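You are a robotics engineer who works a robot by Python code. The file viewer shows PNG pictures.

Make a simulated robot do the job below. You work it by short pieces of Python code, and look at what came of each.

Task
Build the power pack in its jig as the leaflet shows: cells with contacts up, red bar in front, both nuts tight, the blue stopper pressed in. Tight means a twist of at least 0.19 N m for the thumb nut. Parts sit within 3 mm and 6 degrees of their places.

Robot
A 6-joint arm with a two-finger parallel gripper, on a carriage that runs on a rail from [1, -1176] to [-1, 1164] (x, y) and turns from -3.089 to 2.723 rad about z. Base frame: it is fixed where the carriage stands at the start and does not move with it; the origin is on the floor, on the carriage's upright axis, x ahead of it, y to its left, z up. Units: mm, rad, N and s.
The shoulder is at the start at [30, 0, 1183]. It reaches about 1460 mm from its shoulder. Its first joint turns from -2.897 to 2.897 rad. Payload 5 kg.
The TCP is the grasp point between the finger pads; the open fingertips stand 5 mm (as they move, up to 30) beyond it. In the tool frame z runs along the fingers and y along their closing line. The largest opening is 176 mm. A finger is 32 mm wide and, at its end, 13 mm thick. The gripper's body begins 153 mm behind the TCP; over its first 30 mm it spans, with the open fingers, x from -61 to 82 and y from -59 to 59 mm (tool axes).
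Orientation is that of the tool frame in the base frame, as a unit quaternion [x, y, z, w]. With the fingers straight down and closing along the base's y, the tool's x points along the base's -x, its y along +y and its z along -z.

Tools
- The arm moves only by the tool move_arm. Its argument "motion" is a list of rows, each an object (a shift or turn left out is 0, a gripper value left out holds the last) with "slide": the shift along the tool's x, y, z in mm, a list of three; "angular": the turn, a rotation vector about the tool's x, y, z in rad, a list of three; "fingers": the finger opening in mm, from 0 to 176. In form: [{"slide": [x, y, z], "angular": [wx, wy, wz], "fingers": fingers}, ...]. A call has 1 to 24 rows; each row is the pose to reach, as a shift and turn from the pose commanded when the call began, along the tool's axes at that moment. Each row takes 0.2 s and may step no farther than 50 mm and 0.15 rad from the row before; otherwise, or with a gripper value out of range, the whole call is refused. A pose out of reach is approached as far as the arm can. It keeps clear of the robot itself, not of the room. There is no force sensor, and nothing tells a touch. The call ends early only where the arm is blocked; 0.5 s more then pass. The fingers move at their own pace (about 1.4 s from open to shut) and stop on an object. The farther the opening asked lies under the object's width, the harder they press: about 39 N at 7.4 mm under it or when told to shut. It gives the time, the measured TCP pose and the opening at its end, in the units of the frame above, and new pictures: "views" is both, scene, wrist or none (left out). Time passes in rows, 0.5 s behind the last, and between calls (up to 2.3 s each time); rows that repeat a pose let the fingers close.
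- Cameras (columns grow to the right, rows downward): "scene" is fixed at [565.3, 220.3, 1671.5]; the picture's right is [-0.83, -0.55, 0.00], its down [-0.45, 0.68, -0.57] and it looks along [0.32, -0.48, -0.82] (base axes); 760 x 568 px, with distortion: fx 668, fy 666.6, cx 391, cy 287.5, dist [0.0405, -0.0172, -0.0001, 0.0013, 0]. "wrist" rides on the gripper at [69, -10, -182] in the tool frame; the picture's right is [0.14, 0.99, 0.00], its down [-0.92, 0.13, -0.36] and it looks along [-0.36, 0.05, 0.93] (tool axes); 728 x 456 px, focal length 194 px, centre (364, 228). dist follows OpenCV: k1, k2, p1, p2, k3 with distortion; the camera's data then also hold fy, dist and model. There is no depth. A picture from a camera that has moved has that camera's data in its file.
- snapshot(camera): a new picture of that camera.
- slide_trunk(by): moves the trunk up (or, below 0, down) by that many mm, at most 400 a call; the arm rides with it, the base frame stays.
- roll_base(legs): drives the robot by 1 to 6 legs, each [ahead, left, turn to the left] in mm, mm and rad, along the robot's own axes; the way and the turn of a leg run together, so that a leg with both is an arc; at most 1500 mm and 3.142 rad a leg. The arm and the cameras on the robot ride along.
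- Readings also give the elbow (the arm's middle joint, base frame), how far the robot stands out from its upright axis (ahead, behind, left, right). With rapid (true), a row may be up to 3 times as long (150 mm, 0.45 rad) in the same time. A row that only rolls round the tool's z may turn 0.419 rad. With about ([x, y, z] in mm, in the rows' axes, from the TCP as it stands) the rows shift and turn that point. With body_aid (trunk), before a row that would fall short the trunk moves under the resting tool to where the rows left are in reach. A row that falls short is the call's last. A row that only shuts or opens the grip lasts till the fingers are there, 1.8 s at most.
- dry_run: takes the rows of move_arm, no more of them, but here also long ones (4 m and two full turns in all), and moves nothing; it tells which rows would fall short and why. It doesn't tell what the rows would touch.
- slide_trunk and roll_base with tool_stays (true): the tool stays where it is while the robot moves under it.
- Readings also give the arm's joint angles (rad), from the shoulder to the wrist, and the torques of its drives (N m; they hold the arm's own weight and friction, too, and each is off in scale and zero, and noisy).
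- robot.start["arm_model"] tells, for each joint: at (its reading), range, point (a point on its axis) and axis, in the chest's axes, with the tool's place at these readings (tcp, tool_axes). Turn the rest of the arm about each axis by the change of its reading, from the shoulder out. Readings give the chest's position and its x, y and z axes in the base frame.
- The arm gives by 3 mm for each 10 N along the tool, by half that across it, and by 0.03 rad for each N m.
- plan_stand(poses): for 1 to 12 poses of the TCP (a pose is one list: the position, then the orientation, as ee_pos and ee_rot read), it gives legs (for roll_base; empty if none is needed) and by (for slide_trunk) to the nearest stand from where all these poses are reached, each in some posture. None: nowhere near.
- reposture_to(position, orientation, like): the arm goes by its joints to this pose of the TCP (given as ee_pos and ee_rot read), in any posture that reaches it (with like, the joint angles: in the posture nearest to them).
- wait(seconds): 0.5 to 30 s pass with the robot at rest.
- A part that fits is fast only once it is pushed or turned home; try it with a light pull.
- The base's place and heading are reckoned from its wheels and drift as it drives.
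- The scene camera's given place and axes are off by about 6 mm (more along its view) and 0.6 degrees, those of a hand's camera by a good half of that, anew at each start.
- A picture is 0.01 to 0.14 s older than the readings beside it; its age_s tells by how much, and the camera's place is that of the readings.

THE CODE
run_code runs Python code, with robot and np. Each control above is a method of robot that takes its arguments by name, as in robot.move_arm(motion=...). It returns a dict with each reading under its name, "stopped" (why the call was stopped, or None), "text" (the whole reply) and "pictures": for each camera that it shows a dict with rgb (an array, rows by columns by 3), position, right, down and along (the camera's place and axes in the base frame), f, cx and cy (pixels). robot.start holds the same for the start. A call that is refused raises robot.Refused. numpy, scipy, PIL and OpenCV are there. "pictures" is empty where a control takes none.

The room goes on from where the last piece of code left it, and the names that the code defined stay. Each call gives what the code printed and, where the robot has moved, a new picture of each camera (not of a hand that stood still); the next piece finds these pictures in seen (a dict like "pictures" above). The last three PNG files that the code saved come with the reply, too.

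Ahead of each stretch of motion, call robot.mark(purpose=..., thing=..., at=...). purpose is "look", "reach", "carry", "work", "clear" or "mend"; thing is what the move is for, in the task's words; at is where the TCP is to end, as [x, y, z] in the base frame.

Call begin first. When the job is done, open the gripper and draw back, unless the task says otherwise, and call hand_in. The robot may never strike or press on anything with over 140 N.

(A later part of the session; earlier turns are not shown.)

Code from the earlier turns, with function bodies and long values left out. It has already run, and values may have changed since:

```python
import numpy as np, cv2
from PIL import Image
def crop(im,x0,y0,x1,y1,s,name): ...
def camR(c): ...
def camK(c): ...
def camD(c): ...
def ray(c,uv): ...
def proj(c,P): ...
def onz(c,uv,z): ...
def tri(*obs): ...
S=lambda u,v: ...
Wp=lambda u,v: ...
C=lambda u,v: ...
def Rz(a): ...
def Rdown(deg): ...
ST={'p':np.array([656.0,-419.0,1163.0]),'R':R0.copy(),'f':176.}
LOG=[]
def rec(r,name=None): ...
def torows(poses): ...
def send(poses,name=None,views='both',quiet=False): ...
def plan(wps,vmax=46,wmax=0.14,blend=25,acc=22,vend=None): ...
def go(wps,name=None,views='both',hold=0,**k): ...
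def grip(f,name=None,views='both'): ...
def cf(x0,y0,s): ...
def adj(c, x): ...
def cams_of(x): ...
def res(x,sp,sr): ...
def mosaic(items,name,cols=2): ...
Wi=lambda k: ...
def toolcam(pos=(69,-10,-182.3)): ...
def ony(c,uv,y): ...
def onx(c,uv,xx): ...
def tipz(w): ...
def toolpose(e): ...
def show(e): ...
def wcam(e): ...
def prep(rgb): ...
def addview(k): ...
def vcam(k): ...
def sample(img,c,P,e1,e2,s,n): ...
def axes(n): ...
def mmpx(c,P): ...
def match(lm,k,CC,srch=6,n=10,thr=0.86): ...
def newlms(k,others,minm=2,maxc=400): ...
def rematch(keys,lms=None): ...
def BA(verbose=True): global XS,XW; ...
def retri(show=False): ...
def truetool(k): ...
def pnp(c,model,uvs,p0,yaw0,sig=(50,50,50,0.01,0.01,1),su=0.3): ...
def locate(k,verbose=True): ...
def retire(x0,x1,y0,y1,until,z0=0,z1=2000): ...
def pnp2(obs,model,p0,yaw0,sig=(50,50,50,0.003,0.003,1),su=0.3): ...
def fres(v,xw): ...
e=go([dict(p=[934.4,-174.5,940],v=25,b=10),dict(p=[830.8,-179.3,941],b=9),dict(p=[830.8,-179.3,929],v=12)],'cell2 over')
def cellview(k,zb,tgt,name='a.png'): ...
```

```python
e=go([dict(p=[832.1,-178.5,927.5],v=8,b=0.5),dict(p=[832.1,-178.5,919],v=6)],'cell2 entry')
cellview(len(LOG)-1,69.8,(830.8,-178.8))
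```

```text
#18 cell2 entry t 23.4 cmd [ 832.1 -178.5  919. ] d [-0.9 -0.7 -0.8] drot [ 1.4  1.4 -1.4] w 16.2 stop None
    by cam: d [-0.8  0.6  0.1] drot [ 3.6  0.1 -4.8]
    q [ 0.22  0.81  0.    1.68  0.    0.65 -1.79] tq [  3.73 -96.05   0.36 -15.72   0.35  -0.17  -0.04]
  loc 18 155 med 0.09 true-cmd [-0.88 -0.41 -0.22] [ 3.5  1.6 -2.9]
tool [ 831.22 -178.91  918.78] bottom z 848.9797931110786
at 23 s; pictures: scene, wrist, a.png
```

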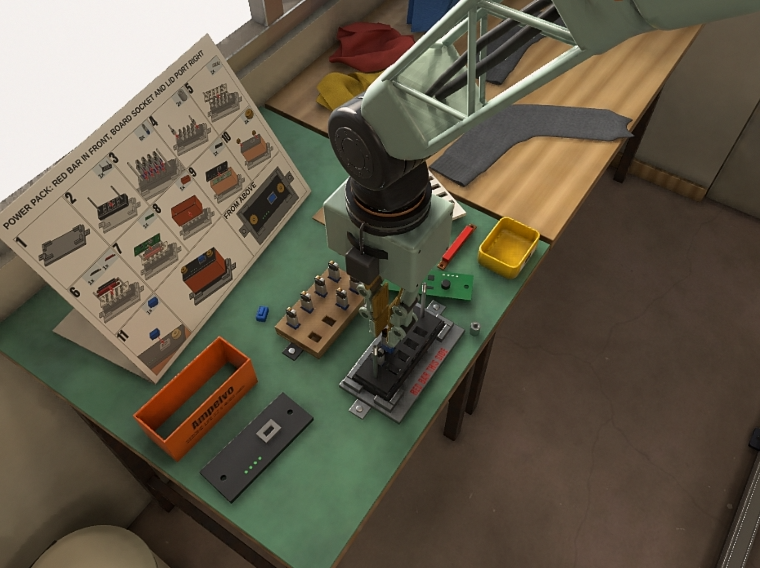

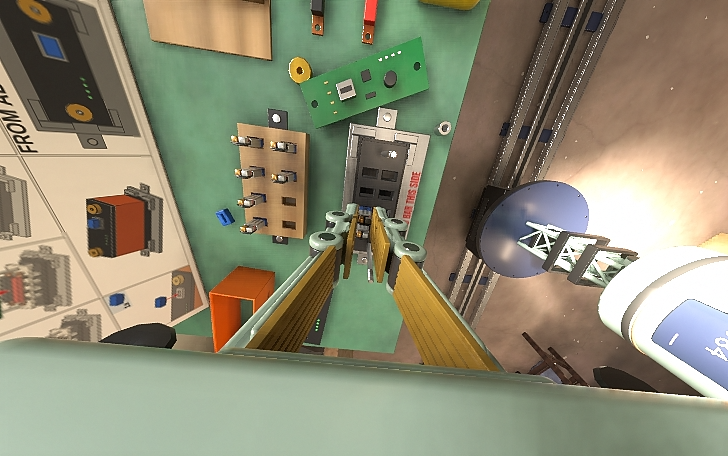

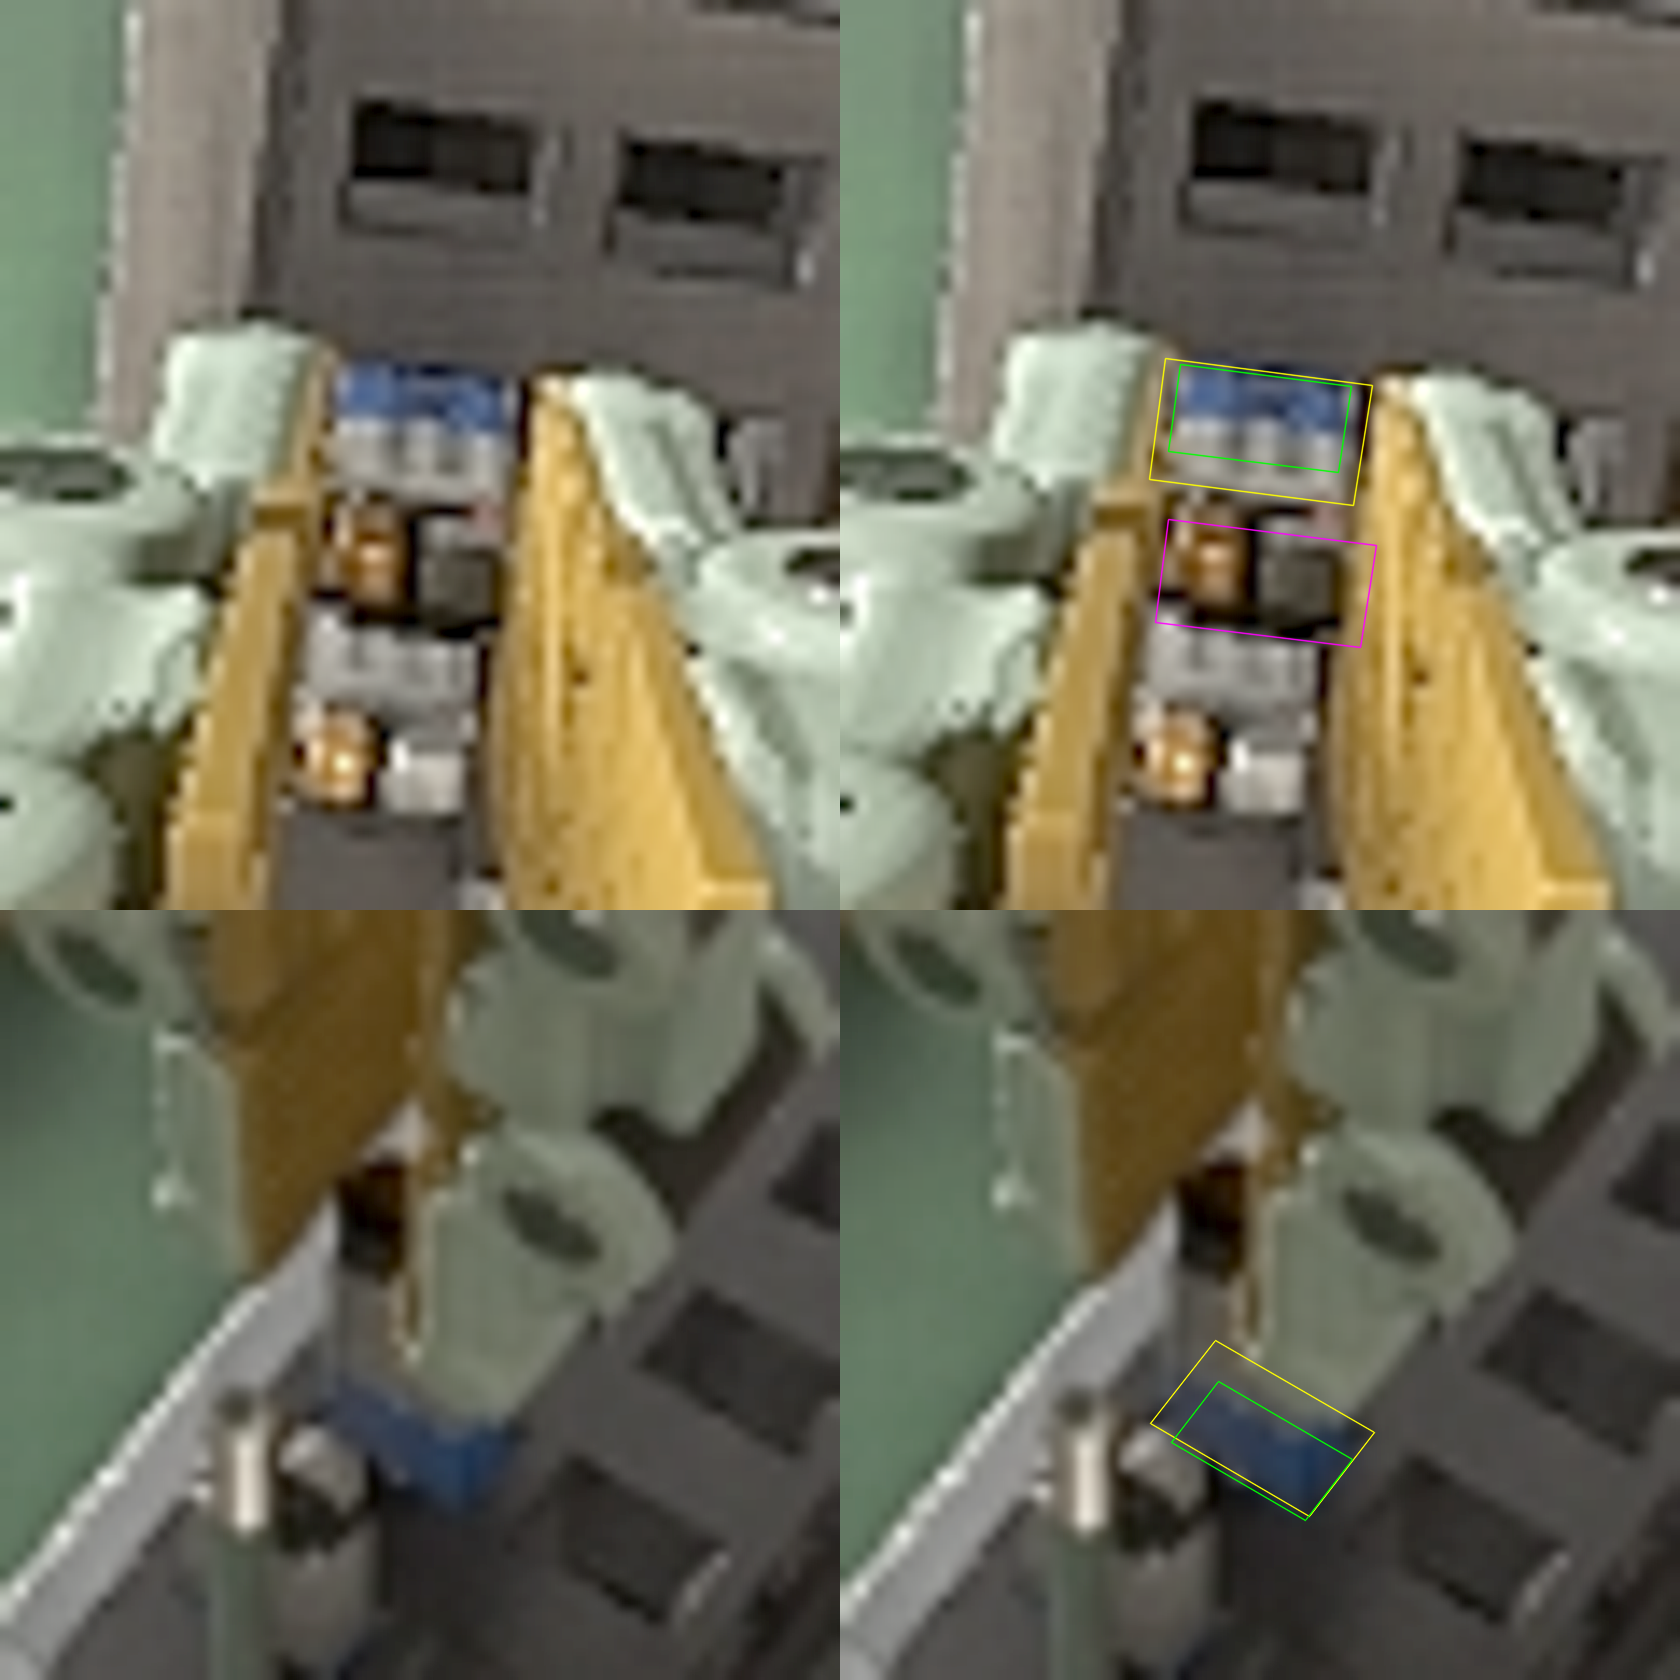

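```python
BIAS=np.array([-0.8,-0.7,0])
def pickcell(n,cx,cy,yoff=0,z=899,zt=930):
    robot.mark(purpose='reach',thing='cell %d'%n,at=[cx,cy+yoff,z])
    t=np.array([cx,cy+yoff,z])-BIAS
    go([dict(p=[ST['p'][0],ST['p'][1],zt],v=25,b=9),dict(p=[t[0],t[1],zt],b=14),dict(p=t,v=14)],'cell%d down'%n,views='none')
    e=grip(7,'cell%d grip'%n);k=len(LOG)-1;locate(k);p,R=truetool(k)
    assert 15.3<e['w']<17.2,e['w']
    loc=R.T@(np.array([p[0],cy,829.7])-p);print('  cell bottom in tool',loc);return loc
def overcell(n,loc,tgt,zt=941):
    off=Rdown(90)@loc;t=np.array([tgt[0],tgt[1],858.2])-off-BIAS
    robot.mark(purpose='carry',thing='cell %d into the base'%n,at=[t[0],t[1],t[2]-22])
    go([dict(p=[ST['p'][0],ST['p'][1],zt],v=25,b=9),dict(p=[t[0],t[1],zt],b=9),dict(p=t,v=12)],'cell%d over'%n)
    k=len(LOG)-1;cellview(k,-off[2],tgt);p,R=truetool(k);b=p+R@loc;print('  predicted bottom',b,'err',b[:2]-tgt);return b[:2]-np.array(tgt)
def release(n,f=25):
    robot.mark(purpose='clear',thing='cell %d'%n,at=[ST['p'][0],ST['p'][1],930]);return grip(f,'cell%d release'%n,views='none')
e=go(dict(p=[831.8,-178.5,905.5],v=9),'cell2 home',views='none');release(2)
loc=pickcell(3,933.8,-209.0)
err=overcell(3,loc,(830.8,-202.8))
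```

```text
#19 cell2 home t 24.2 cmd [ 831.8 -178.5  905.5] d [-0.9 -0.8 -1.4] drot [-2.8  0.  -2.8] w 16.2 stop None
    q [ 0.22  0.82  0.    1.69 -0.    0.63 -1.78] tq [  1.7  -94.96   0.15 -15.11   0.98  -0.02  -0.32]
#20 cell2 release t 24.9 cmd [ 831.8 -178.5  905.5] d [-0.7 -0.8 -1.8] drot [-1.4  1.4 -2.8] w 25.6 stop None
    q [ 0.22  0.82  0.    1.69  0.    0.63 -1.79] tq [  3.69 -96.32   0.47 -14.2    0.44   0.3   -0.06]
#21 cell3 down t 26.8 cmd [ 934.6 -208.3  899. ] d [-1.3  0.1 -0.1] drot [ 1.4  4.2 -2.8] w 25.4 stop None
    q [ 0.23  0.95  0.    1.37  0.    0.82 -1.8 ] tq [   3.83 -106.73   -0.22  -18.4     0.3     0.22    0.06]
#22 cell3 grip t 27.5 cmd [ 934.6 -208.3  899. ] d [-1.5  0.1  0. ] drot [ 1.4  4.2 -2.8] w 16.1 stop None
    by cam: d [-1.9  0.6  0.3] drot [ 3.   3.7 -2.4]
    q [ 0.23  0.95  0.    1.37  0.    0.82 -1.8 ] tq [   3.23 -107.54    0.39  -16.41    0.42   -0.02    0.1 ]
  loc 22 145 med 0.12 true-cmd [-0.75 -1.1   0.76] [ 2.7  2.9 -2.6]
  cell bottom in tool [-0.21 -0.2  70.06]
#23 cell3 over t 29.3 cmd [ 831.4  -202.31  928.26] d [-0.6  0.4 -1.5] drot [ 1.4  4.2 -2.8] w 16.1 stop None
    by cam: d [-1.  -0.1  0.6] drot [ 1.7  2.  -2.4]
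    q [ 0.25  0.81  0.    1.67  0.    0.67 -1.81] tq [  4.17 -97.1    2.14 -17.02   0.3   -0.07   0.01]
  loc 23 164 med 0.10 true-cmd [-1.28 -0.34 -0.28] [ 2.8  3.2 -2.8]
tool [ 830.12 -202.65  927.98] bottom z 857.9194807435672
  predicted bottom [ 830.09 -202.24  857.92] err [-0.71  0.56]
at 29 s; pictures: scene, wrist, a.png
```

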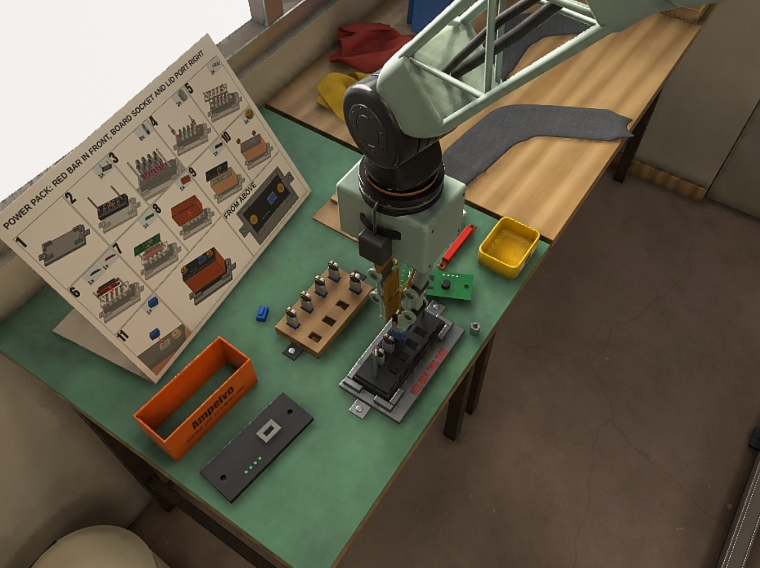

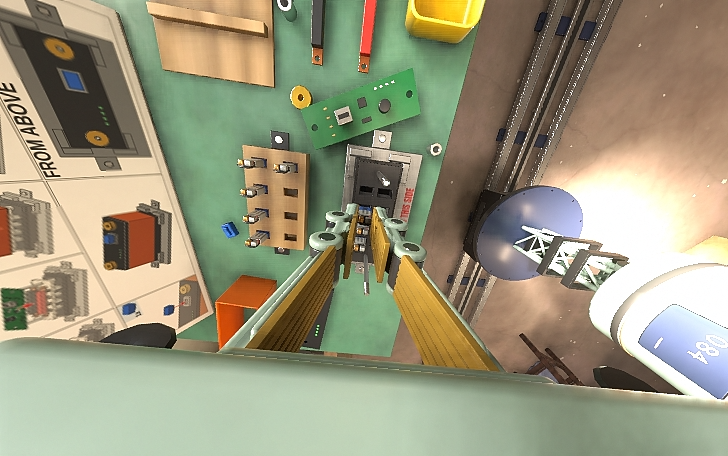

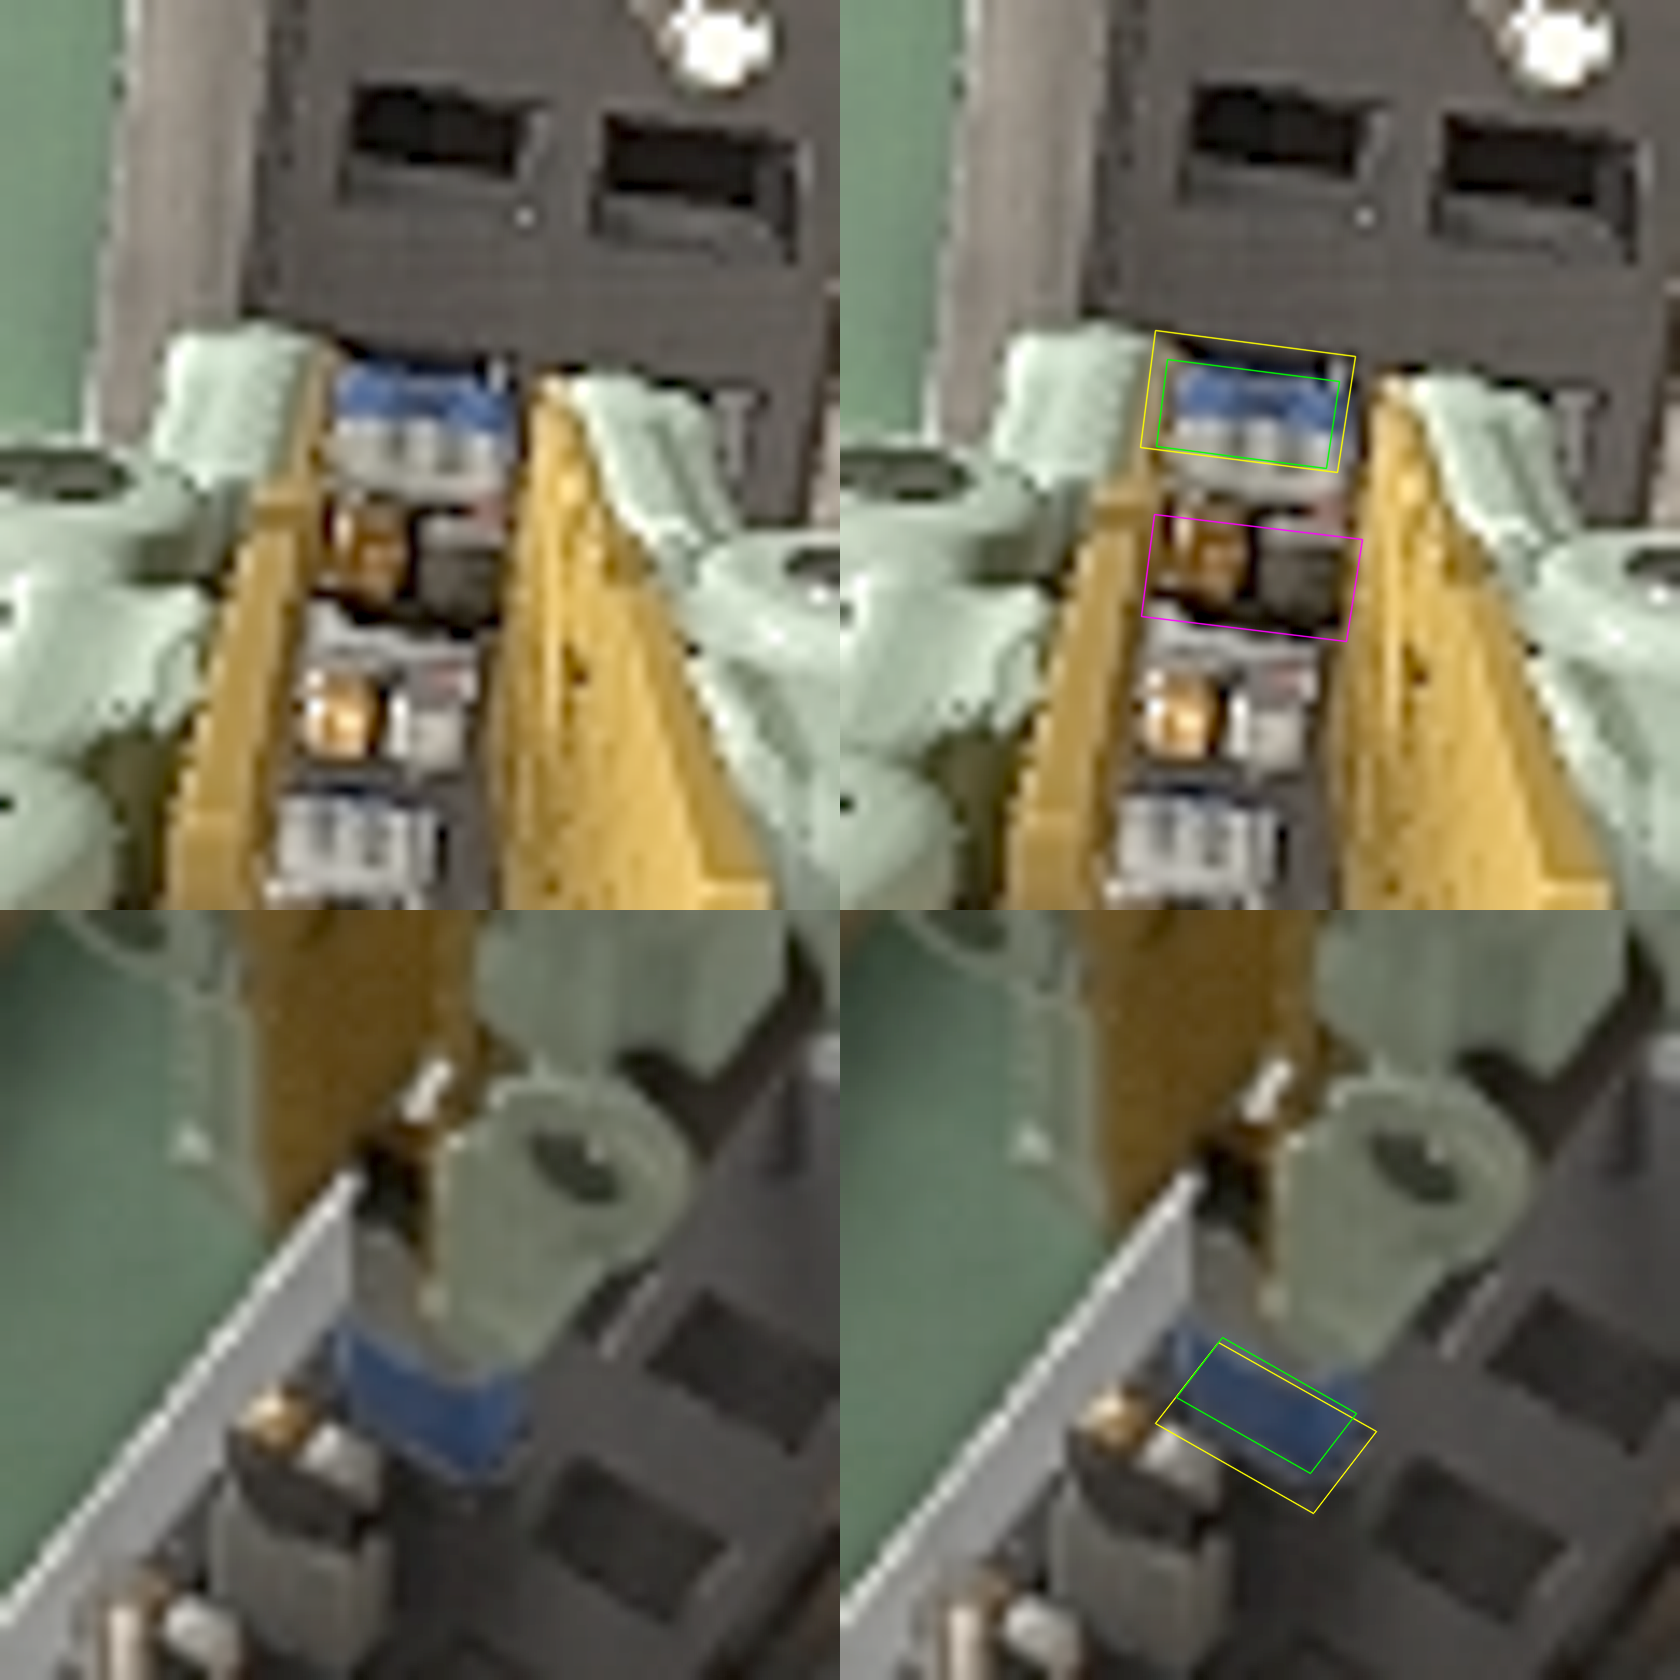

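```python
def insert(n,err,z,views='both',v=7):
    t=ST['p'].copy();t[:2]-=0.7*np.array(err)
    e=go([dict(p=[t[0],t[1],t[2]-1.2],v=8,b=0.4),dict(p=[t[0],t[1],z],v=v)],'cell%d in'%n,views=views)
    locate(len(LOG)-1);p,R=truetool(len(LOG)-1);assert p[2]-z<2.5,'blocked?'
def overcell(n,loc,tgt,zt=941,via=None):
    off=Rdown(90)@loc;t=np.array([tgt[0],tgt[1],858.2])-off-BIAS
    robot.mark(purpose='carry',thing='cell %d into the base'%n,at=[t[0],t[1],t[2]-22])
    go([dict(p=[ST['p'][0],ST['p'][1],zt],v=25,b=9)]+([dict(p=[via,t[1],zt],b=20)] if via else [])+[dict(p=[t[0],t[1],zt],b=9),dict(p=t,v=14)],'cell%d over'%n)
    k=len(LOG)-1;cellview(k,-off[2],tgt);p,R=truetool(k);b=p+R@loc;print('  predicted bottom',b,'err',b[:2]-tgt);return b[:2]-np.array(tgt)
insert(3,err,905.5);release(3)
loc=pickcell(4,933.8,-243.1,yoff=2)
err=overcell(4,loc,(830.8,-226.8),via=875)
```

```text
#24 cell3 in t 30.5 cmd [ 831.89 -202.7   905.5 ] d [0.4 0.8 0.2] drot [ 2.8  5.7 -2.8] w 16.1 stop None
    by cam: d [ 0.1 -0.1  0.8] drot [ 2.1  4.2 -4. ]
    q [ 0.25  0.83  0.    1.67  0.    0.65 -1.81] tq [  3.22 -97.37   0.42 -15.41   0.41   0.07   0.  ]
  loc 24 144 med 0.10 true-cmd [-0.18 -0.62  0.35] [ 3.3  5.3 -2.9]
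#25 cell3 release t 31.0 cmd [ 831.89 -202.7   905.5 ] d [0.5 0.9 0.4] drot [ 1.4  4.2 -2.8] w 25.4 stop None
    q [ 0.25  0.83  0.    1.67 -0.    0.65 -1.81] tq [  3.61 -97.48   0.72 -14.95   0.59   0.21  -0.06]
#26 cell4 down t 32.9 cmd [ 934.6 -240.4  899. ] d [-0.4 -0.1 -0.4] drot [ 1.4  1.4 -2.8] w 25.4 stop None
    q [ 0.26  0.96  0.    1.35 -0.    0.83 -1.83] tq [   2.87 -106.94    1.17  -16.41    0.56    0.15   -0.07]
#27 cell4 grip t 33.4 cmd [ 934.6 -240.4  899. ] d [-0.5  0.2 -0.9] drot [ 1.4  1.4 -2.8] w 16.4 stop None
    by cam: d [-1.4 -0.2 -0.7] drot [ 1.   1.8 -3.1]
    q [ 0.26  0.96  0.    1.35 -0.    0.83 -1.83] tq [   2.09 -107.13    1.24  -17.07    0.37   -0.13    0.04]
  loc 27 121 med 0.12 true-cmd [-1.15 -0.44 -0.4 ] [ 1.8  0.8 -2.6]
  cell bottom in tool [ 2.39 -0.06 68.9 ]
#28 cell4 over t 35.1 cmd [ 831.54 -223.71  927.1 ] d [-0.1  1.2  0.3] drot [ 1.4  1.4 -2.8] w 16.4 stop None
    by cam: d [-0.1  0.5  0.3] drot [ 2.2  3.  -2.9]
    q [ 0.27  0.81  0.    1.65 -0.    0.68 -1.84] tq [  3.8  -94.8   -0.07 -16.48   0.45   0.16  -0.06]
  loc 28 156 med 0.10 true-cmd [-0.35  0.25 -0.89] [ 2.6  4.4 -2.4]
tool [ 831.19 -223.46  926.21] bottom z 857.3118324145855
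  predicted bottom [ 830.94 -225.67  857.31] err [0.14 1.13]
at 35 s; pictures: scene, wrist, a.png
```

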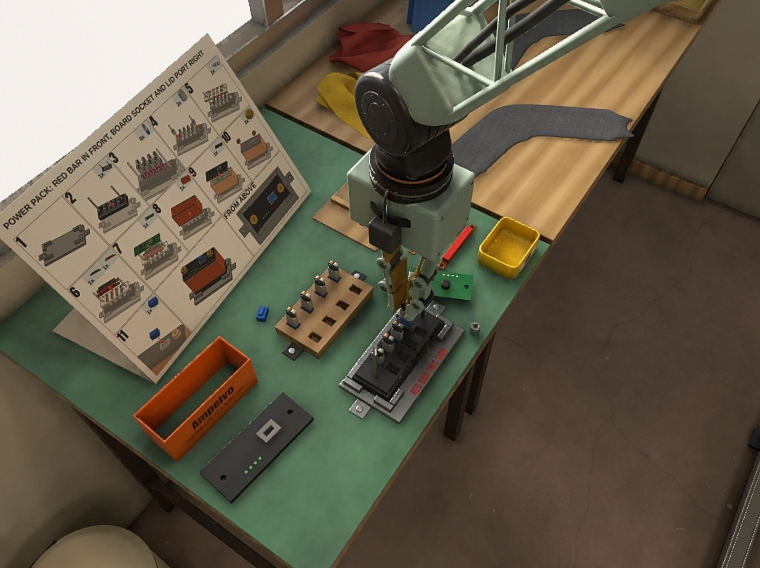

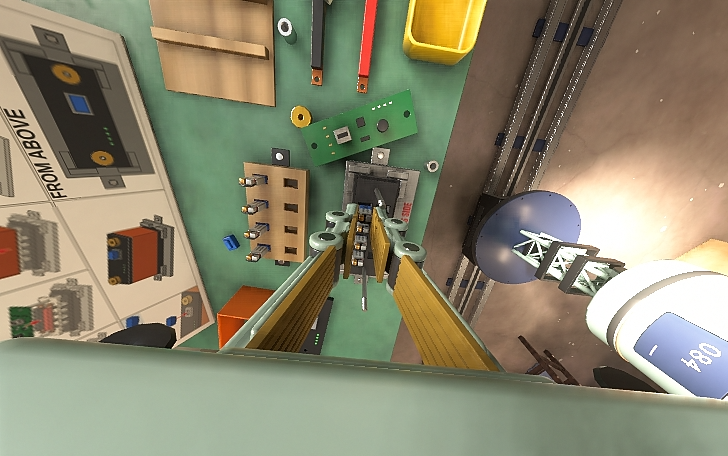

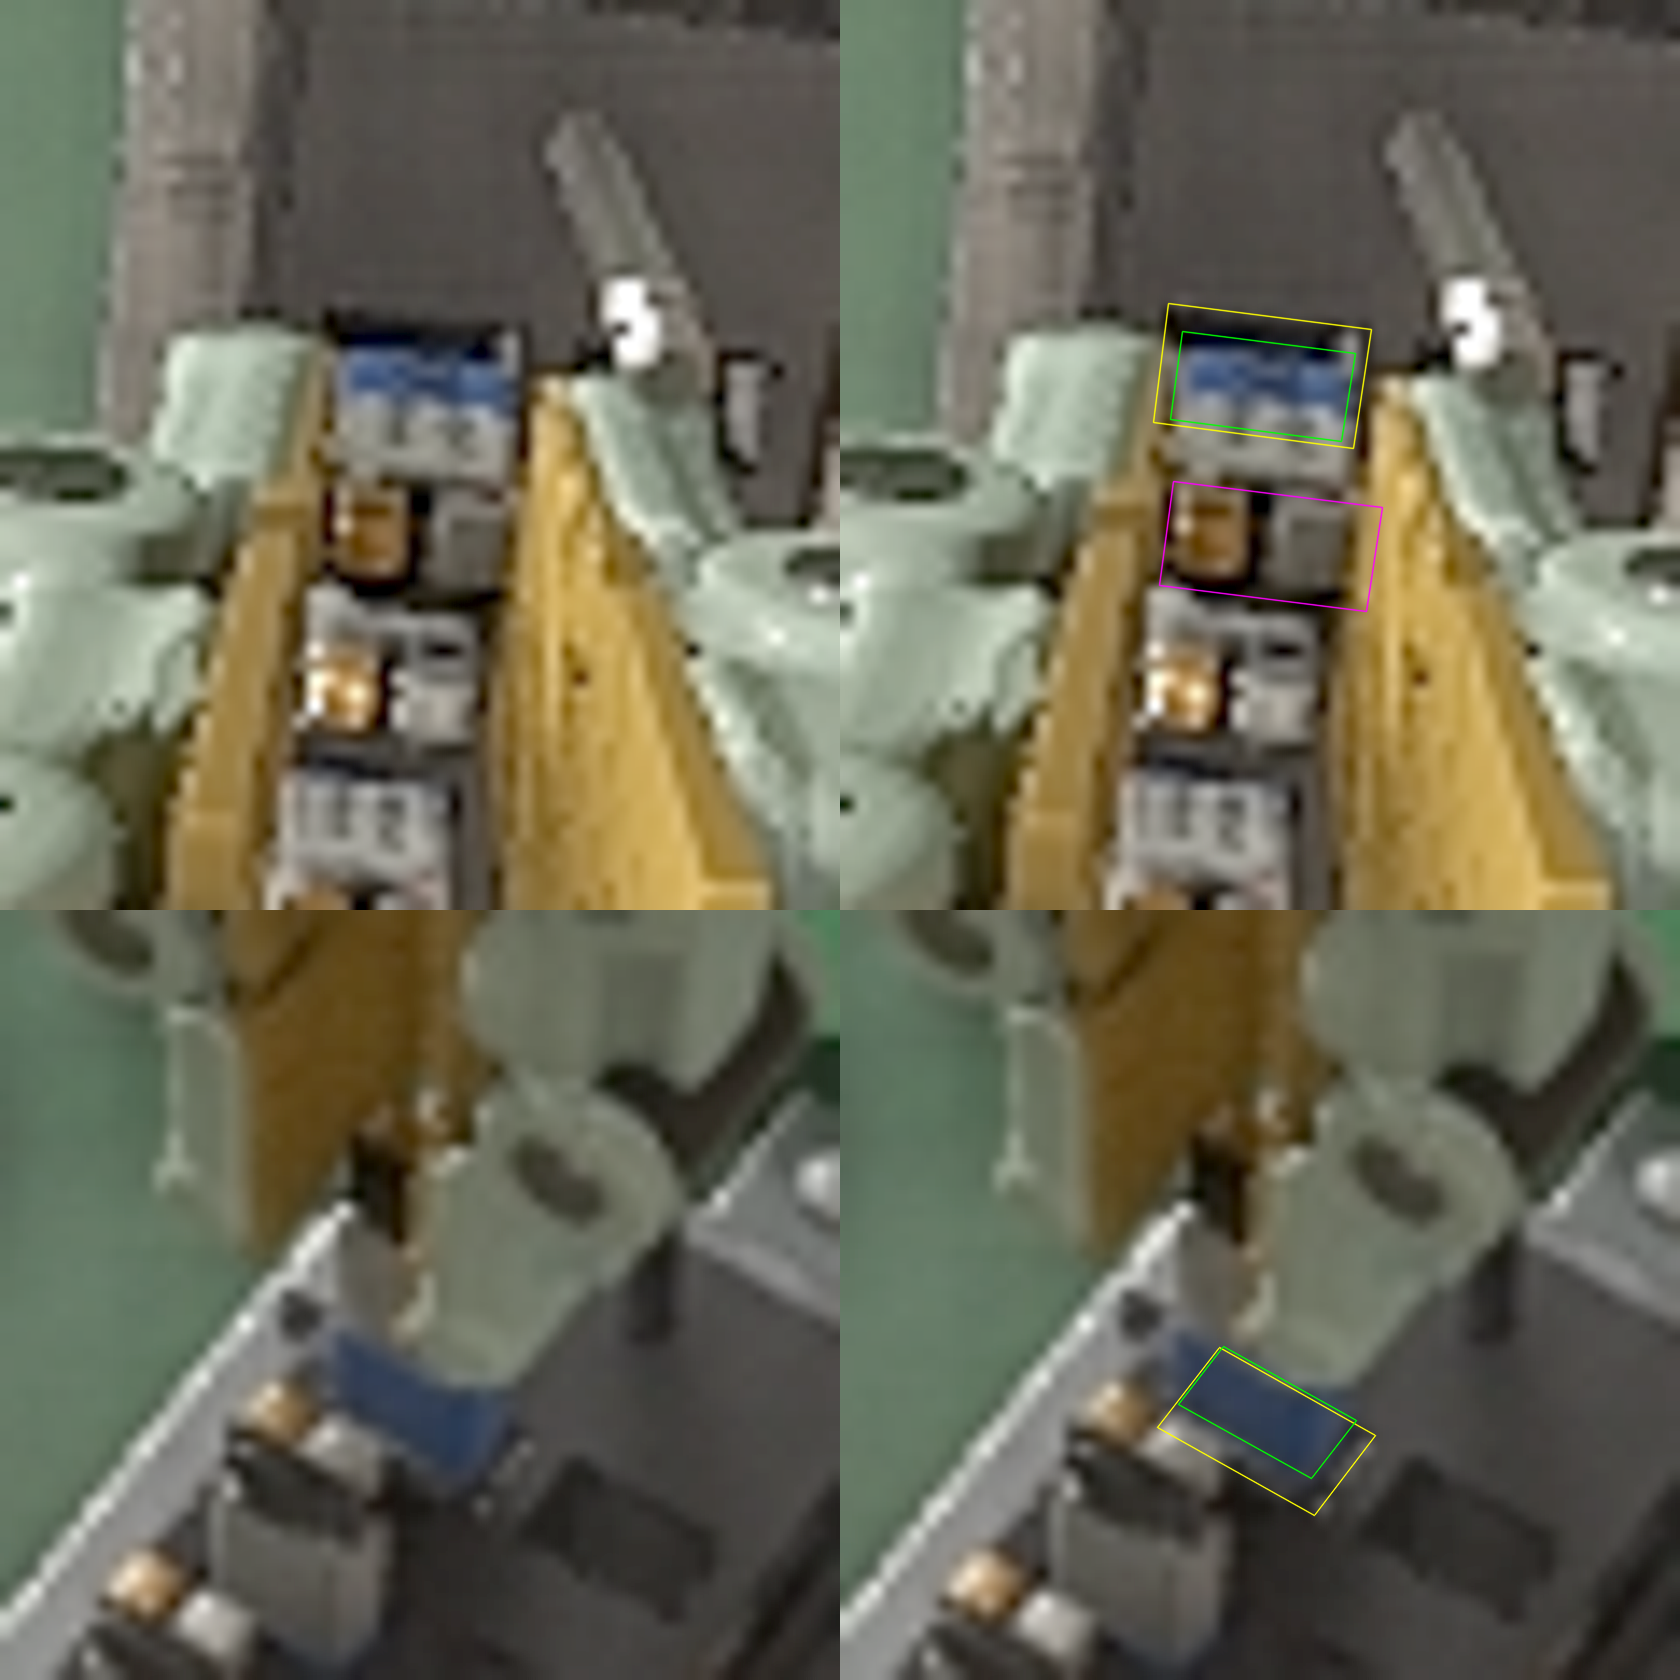

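```python
insert(4,err,905);release(4)
loc=pickcell(5,973.7,-243.1,yoff=2.5)
err=overcell(5,loc,(806.8,-226.8),zt=963,via=900)
```

```text
#29 cell4 in t 36.3 cmd [ 831.44 -224.5   905.  ] d [-1.6  0.5  0.1] drot [ 0.   0.  -2.8] w 16.4 stop None
    by cam: d [-0.9 -0.4  0.3] drot [ 1.6  1.1 -2.5]
    q [ 0.27  0.83  0.    1.66  0.    0.65 -1.84] tq [  3.21 -96.91   0.43 -14.79   0.63   0.05   0.09]
  loc 29 133 med 0.12 true-cmd [-0.97 -0.64  0.69] [ 1.8 -0.1 -2.9]
#30 cell4 release t 36.8 cmd [ 831.44 -224.5   905.  ] d [-1.3  0.8  0. ] drot [ 0.   0.  -2.8] w 25.2 stop None
    q [ 0.27  0.83  0.    1.66  0.    0.65 -1.84] tq [  2.86 -96.63   2.35 -14.88   0.49   0.34   0.06]
#31 cell5 down t 38.8 cmd [ 974.5 -239.9  899. ] d [-1.2  0.2  0.5] drot [ 0.   5.7 -1.4] w 25.2 stop None
    q [ 0.25  1.02  0.    1.22  0.    0.91 -1.82] tq [   3.85 -115.15   -0.49  -17.71    0.62    0.02   -0.15]
#32 cell5 grip t 39.5 cmd [ 974.5 -239.9  899. ] d [-0.2  1.1  0.1] drot [ 0.   2.8 -1.4] w 16.4 stop None
    by cam: d [-0.6  0.1  2.5] drot [ 2.6  2.4 -2.8]
    q [ 0.25  1.02  0.    1.22  0.    0.91 -1.82] tq [   3.15 -112.03   -0.34  -18.47    0.26   -0.18   -0.05]
  loc 32 118 med 0.15 true-cmd [-1.19 -0.67  1.68] [ 2.4  2.5 -2.7]
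  cell bottom in tool [ 2.7  -0.19 70.97]
#33 cell5 over t 42.0 cmd [ 807.41 -223.4   929.17] d [1.  0.7 1.1] drot [ 0.   2.8 -1.4] w 16.4 stop None
    by cam: d [-0.2 -0.4  1.4] drot [ 2.3  3.4 -1.1]
    q [ 0.28  0.79  0.    1.71 -0.    0.65 -1.85] tq [  3.   -91.29   0.24 -14.23   0.72   0.02   0.07]
  loc 33 147 med 0.12 true-cmd [ 0.1  -0.45  0.92] [ 2.6  3.1 -3. ]
tool [ 807.51 -223.85  930.09] bottom z 859.1161335691277
  predicted bottom [ 807.47 -226.37  859.11] err [0.67 0.43]
at 42 s; pictures: scene, wrist, a.png
```

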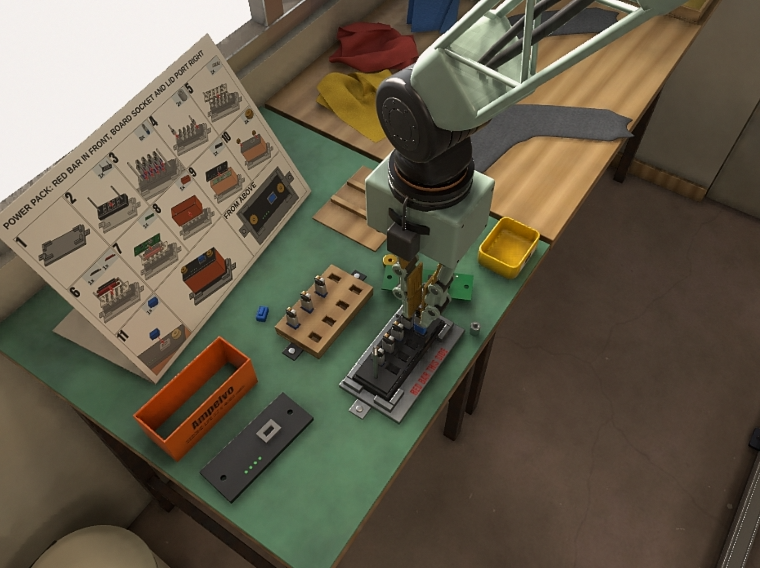

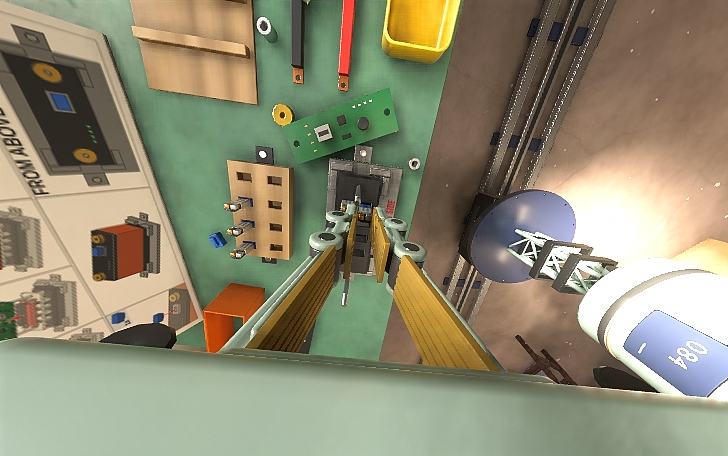

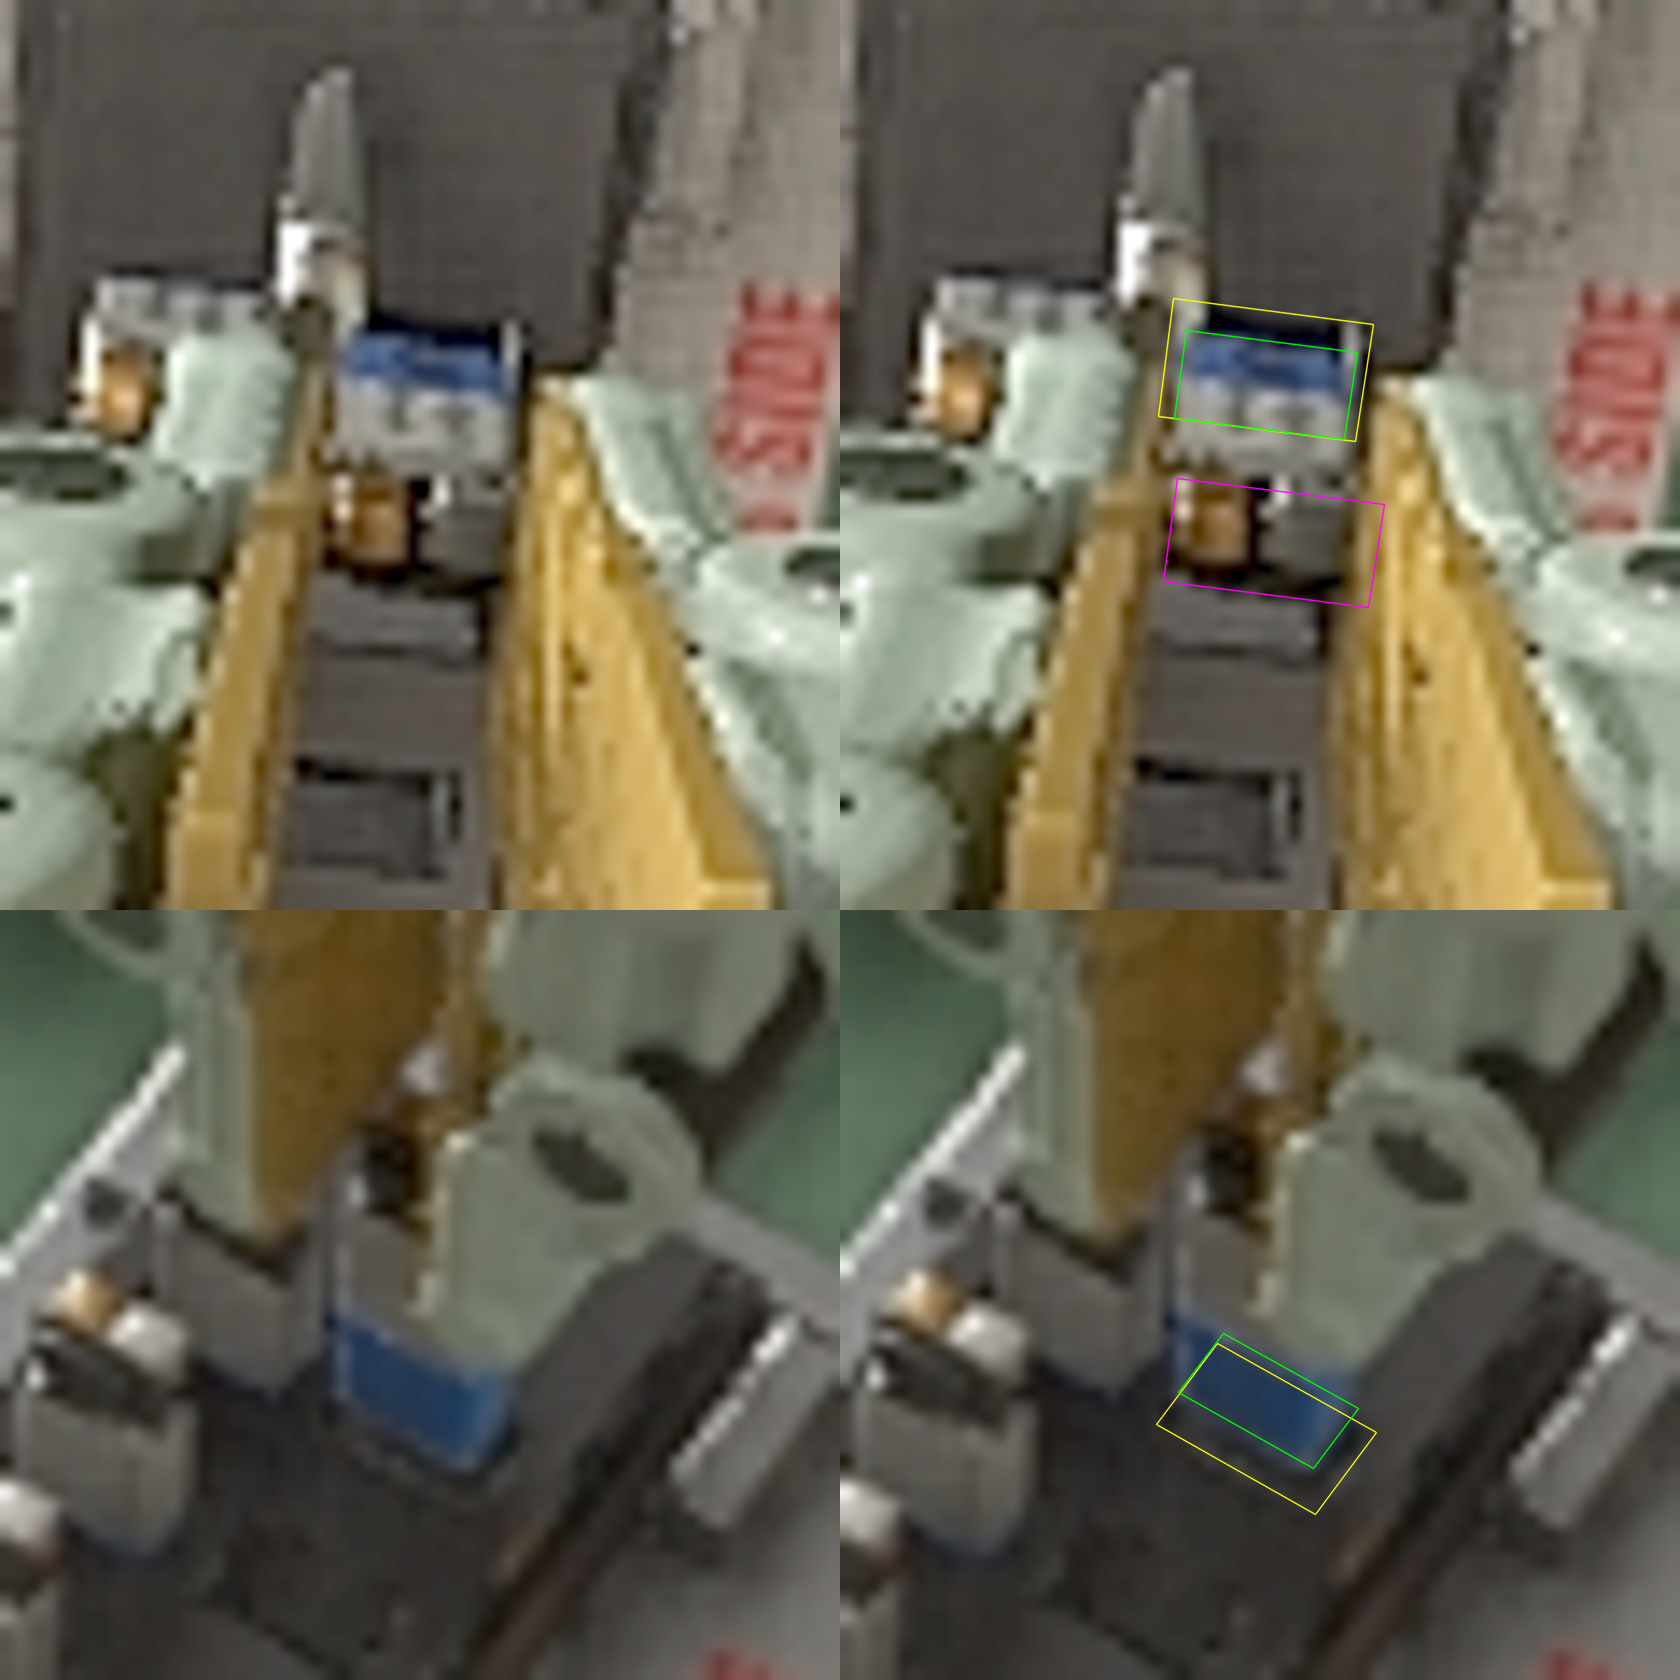

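```python
insert(5,err,914.5);release(5)
loc=pickcell(6,973.7,-209.0)
k=len(LOG)-1
mosaic([(Wi(k),420,150,520,280,7),(LOG[k]['pics']['scene']['rgb'],360,290,460,400,8)],'b.png')
```

```text
#34 cell5 in t 43.1 cmd [ 806.94 -223.7   914.5 ] d [ 0.2 -0.4 -0.2] drot [-2.8  2.8 -1.4] w 16.4 stop None
    by cam: d [-0.5  1.8  0.7] drot [ 1.4  3.  -3.9]
    q [ 0.28  0.8   0.    1.72 -0.    0.62 -1.84] tq [  2.31 -93.65   0.8  -14.35   0.71   0.    -0.14]
  loc 34 129 med 0.12 true-cmd [-0.52 -0.01 -0.09] [ 0.3  2.  -3.6]
#35 cell5 release t 43.6 cmd [ 806.94 -223.7   914.5 ] d [ 0.3 -0.2 -0.2] drot [-2.8  2.8 -1.4] w 26.0 stop None
    q [ 0.28  0.8   0.    1.72 -0.01  0.62 -1.84] tq [  4.28 -94.81   0.82 -15.06   0.42  -0.12   0.11]
#36 cell6 down t 45.7 cmd [ 974.5 -208.3  899. ] d [-0.3 -1.1  0. ] drot [-1.4  4.2 -1.4] w 26.0 stop None
    q [ 0.22  1.01  0.    1.24 -0.    0.9  -1.78] tq [   3.55 -110.11    0.49  -18.95    0.41    0.01   -0.17]
#37 cell6 grip t 46.4 cmd [ 974.5 -208.3  899. ] d [ 0.   0.  -1.5] drot [-1.4  4.2 -1.4] w 16.1 stop None
    by cam: d [-0.3  0.2 -0.5] drot [ 0.4  4.1 -4. ]
    q [ 0.22  1.01  0.    1.24 -0.    0.89 -1.78] tq [   2.17 -110.85    0.84  -19.89    0.55    0.07   -0.18]
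  loc 37 126 med 0.14 true-cmd [-0.85 -0.67 -0.36] [-0.   3.7 -2.9]
  cell bottom in tool [ 0.03 -0.26 68.93]
at 46 s; pictures: scene, wrist, b.png
```

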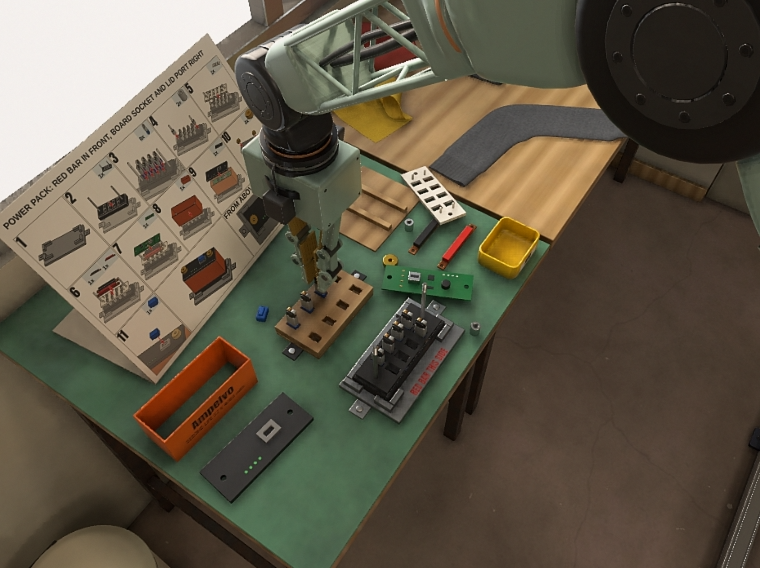

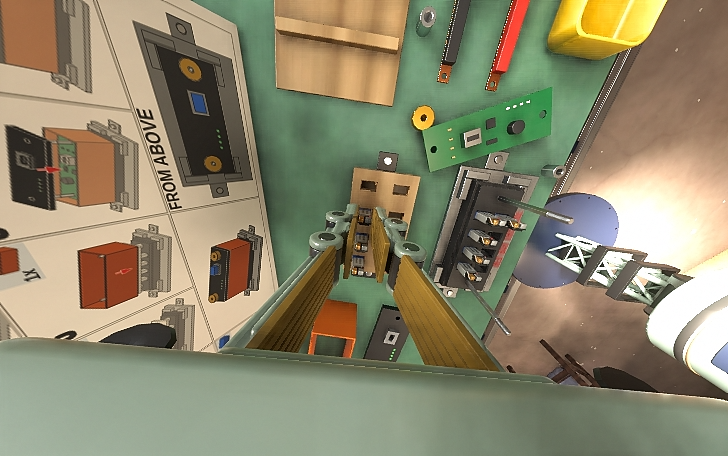

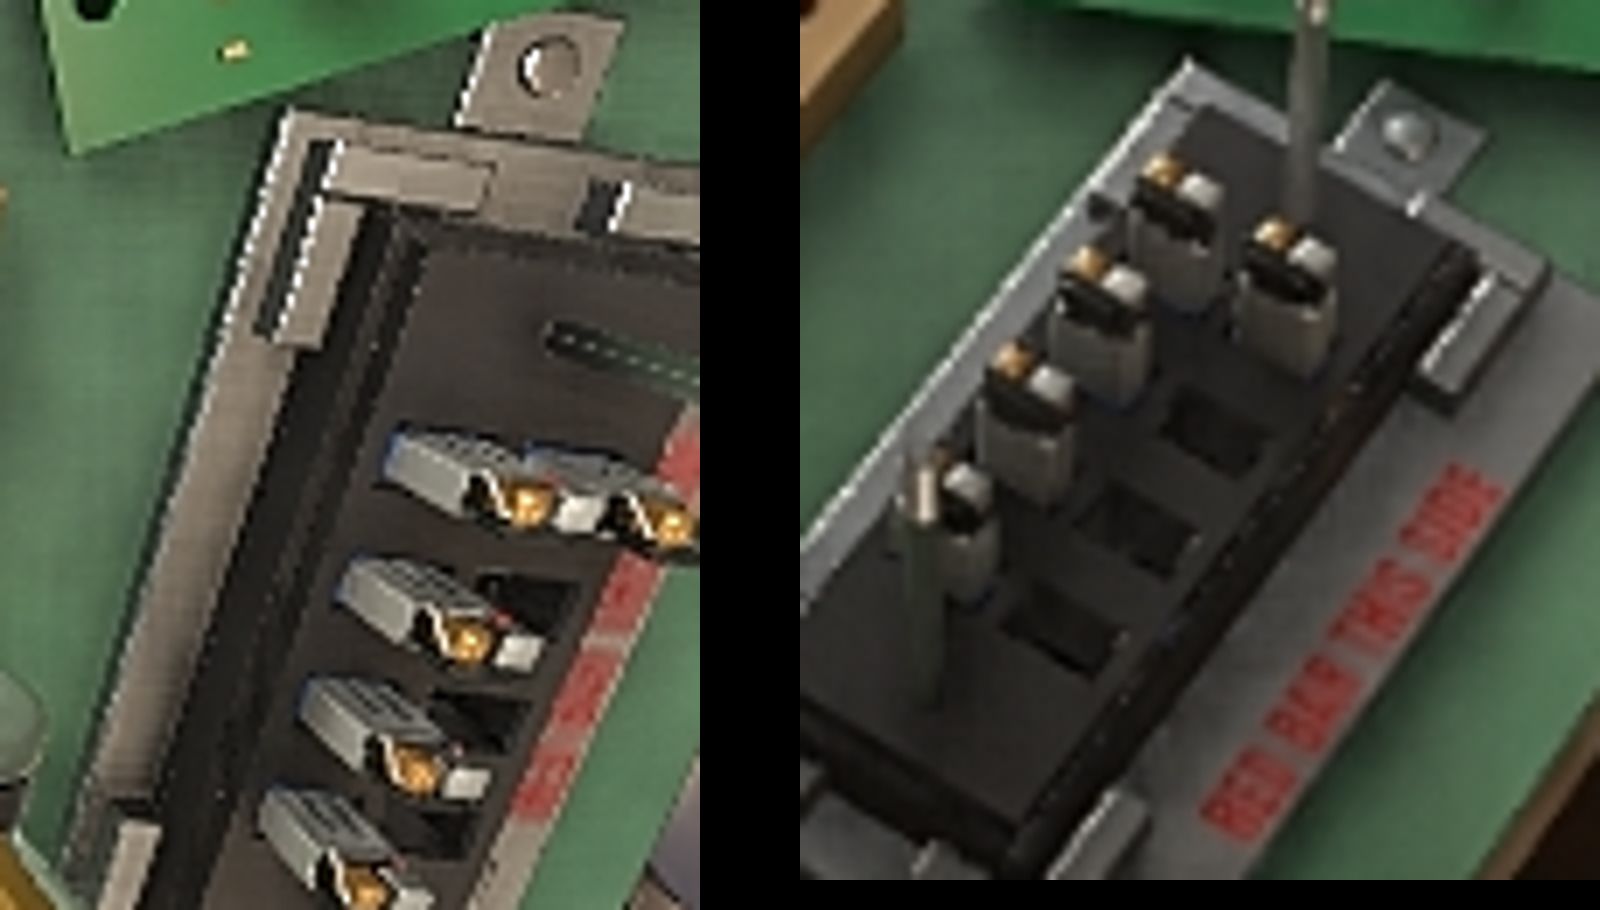

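```python
err=overcell(6,loc,(806.8,-202.8),zt=962)
```

```text
#38 cell6 over t 48.9 cmd [ 807.34 -202.07  927.13] d [ 1.5  0.3 -2.8] drot [-1.4  4.2 -1.4] w 16.1 stop None
    by cam: d [ 0.9 -0.2 -2.2] drot [-1.7  4.  -3.5]
    q [ 0.25  0.78  0.    1.73 -0.01  0.64 -1.82] tq [  3.82 -93.06   0.57 -13.66   0.31   0.15   0.3 ]
  loc 38 145 med 0.09 true-cmd [ 0.18  0.14 -1.52] [ 0.5  3.5 -3. ]
tool [ 807.52 -201.93  925.61] bottom z 856.6799045640585
  predicted bottom [ 807.54 -201.92  856.68] err [0.74 0.88]
at 49 s; pictures: scene, wrist, a.png
```

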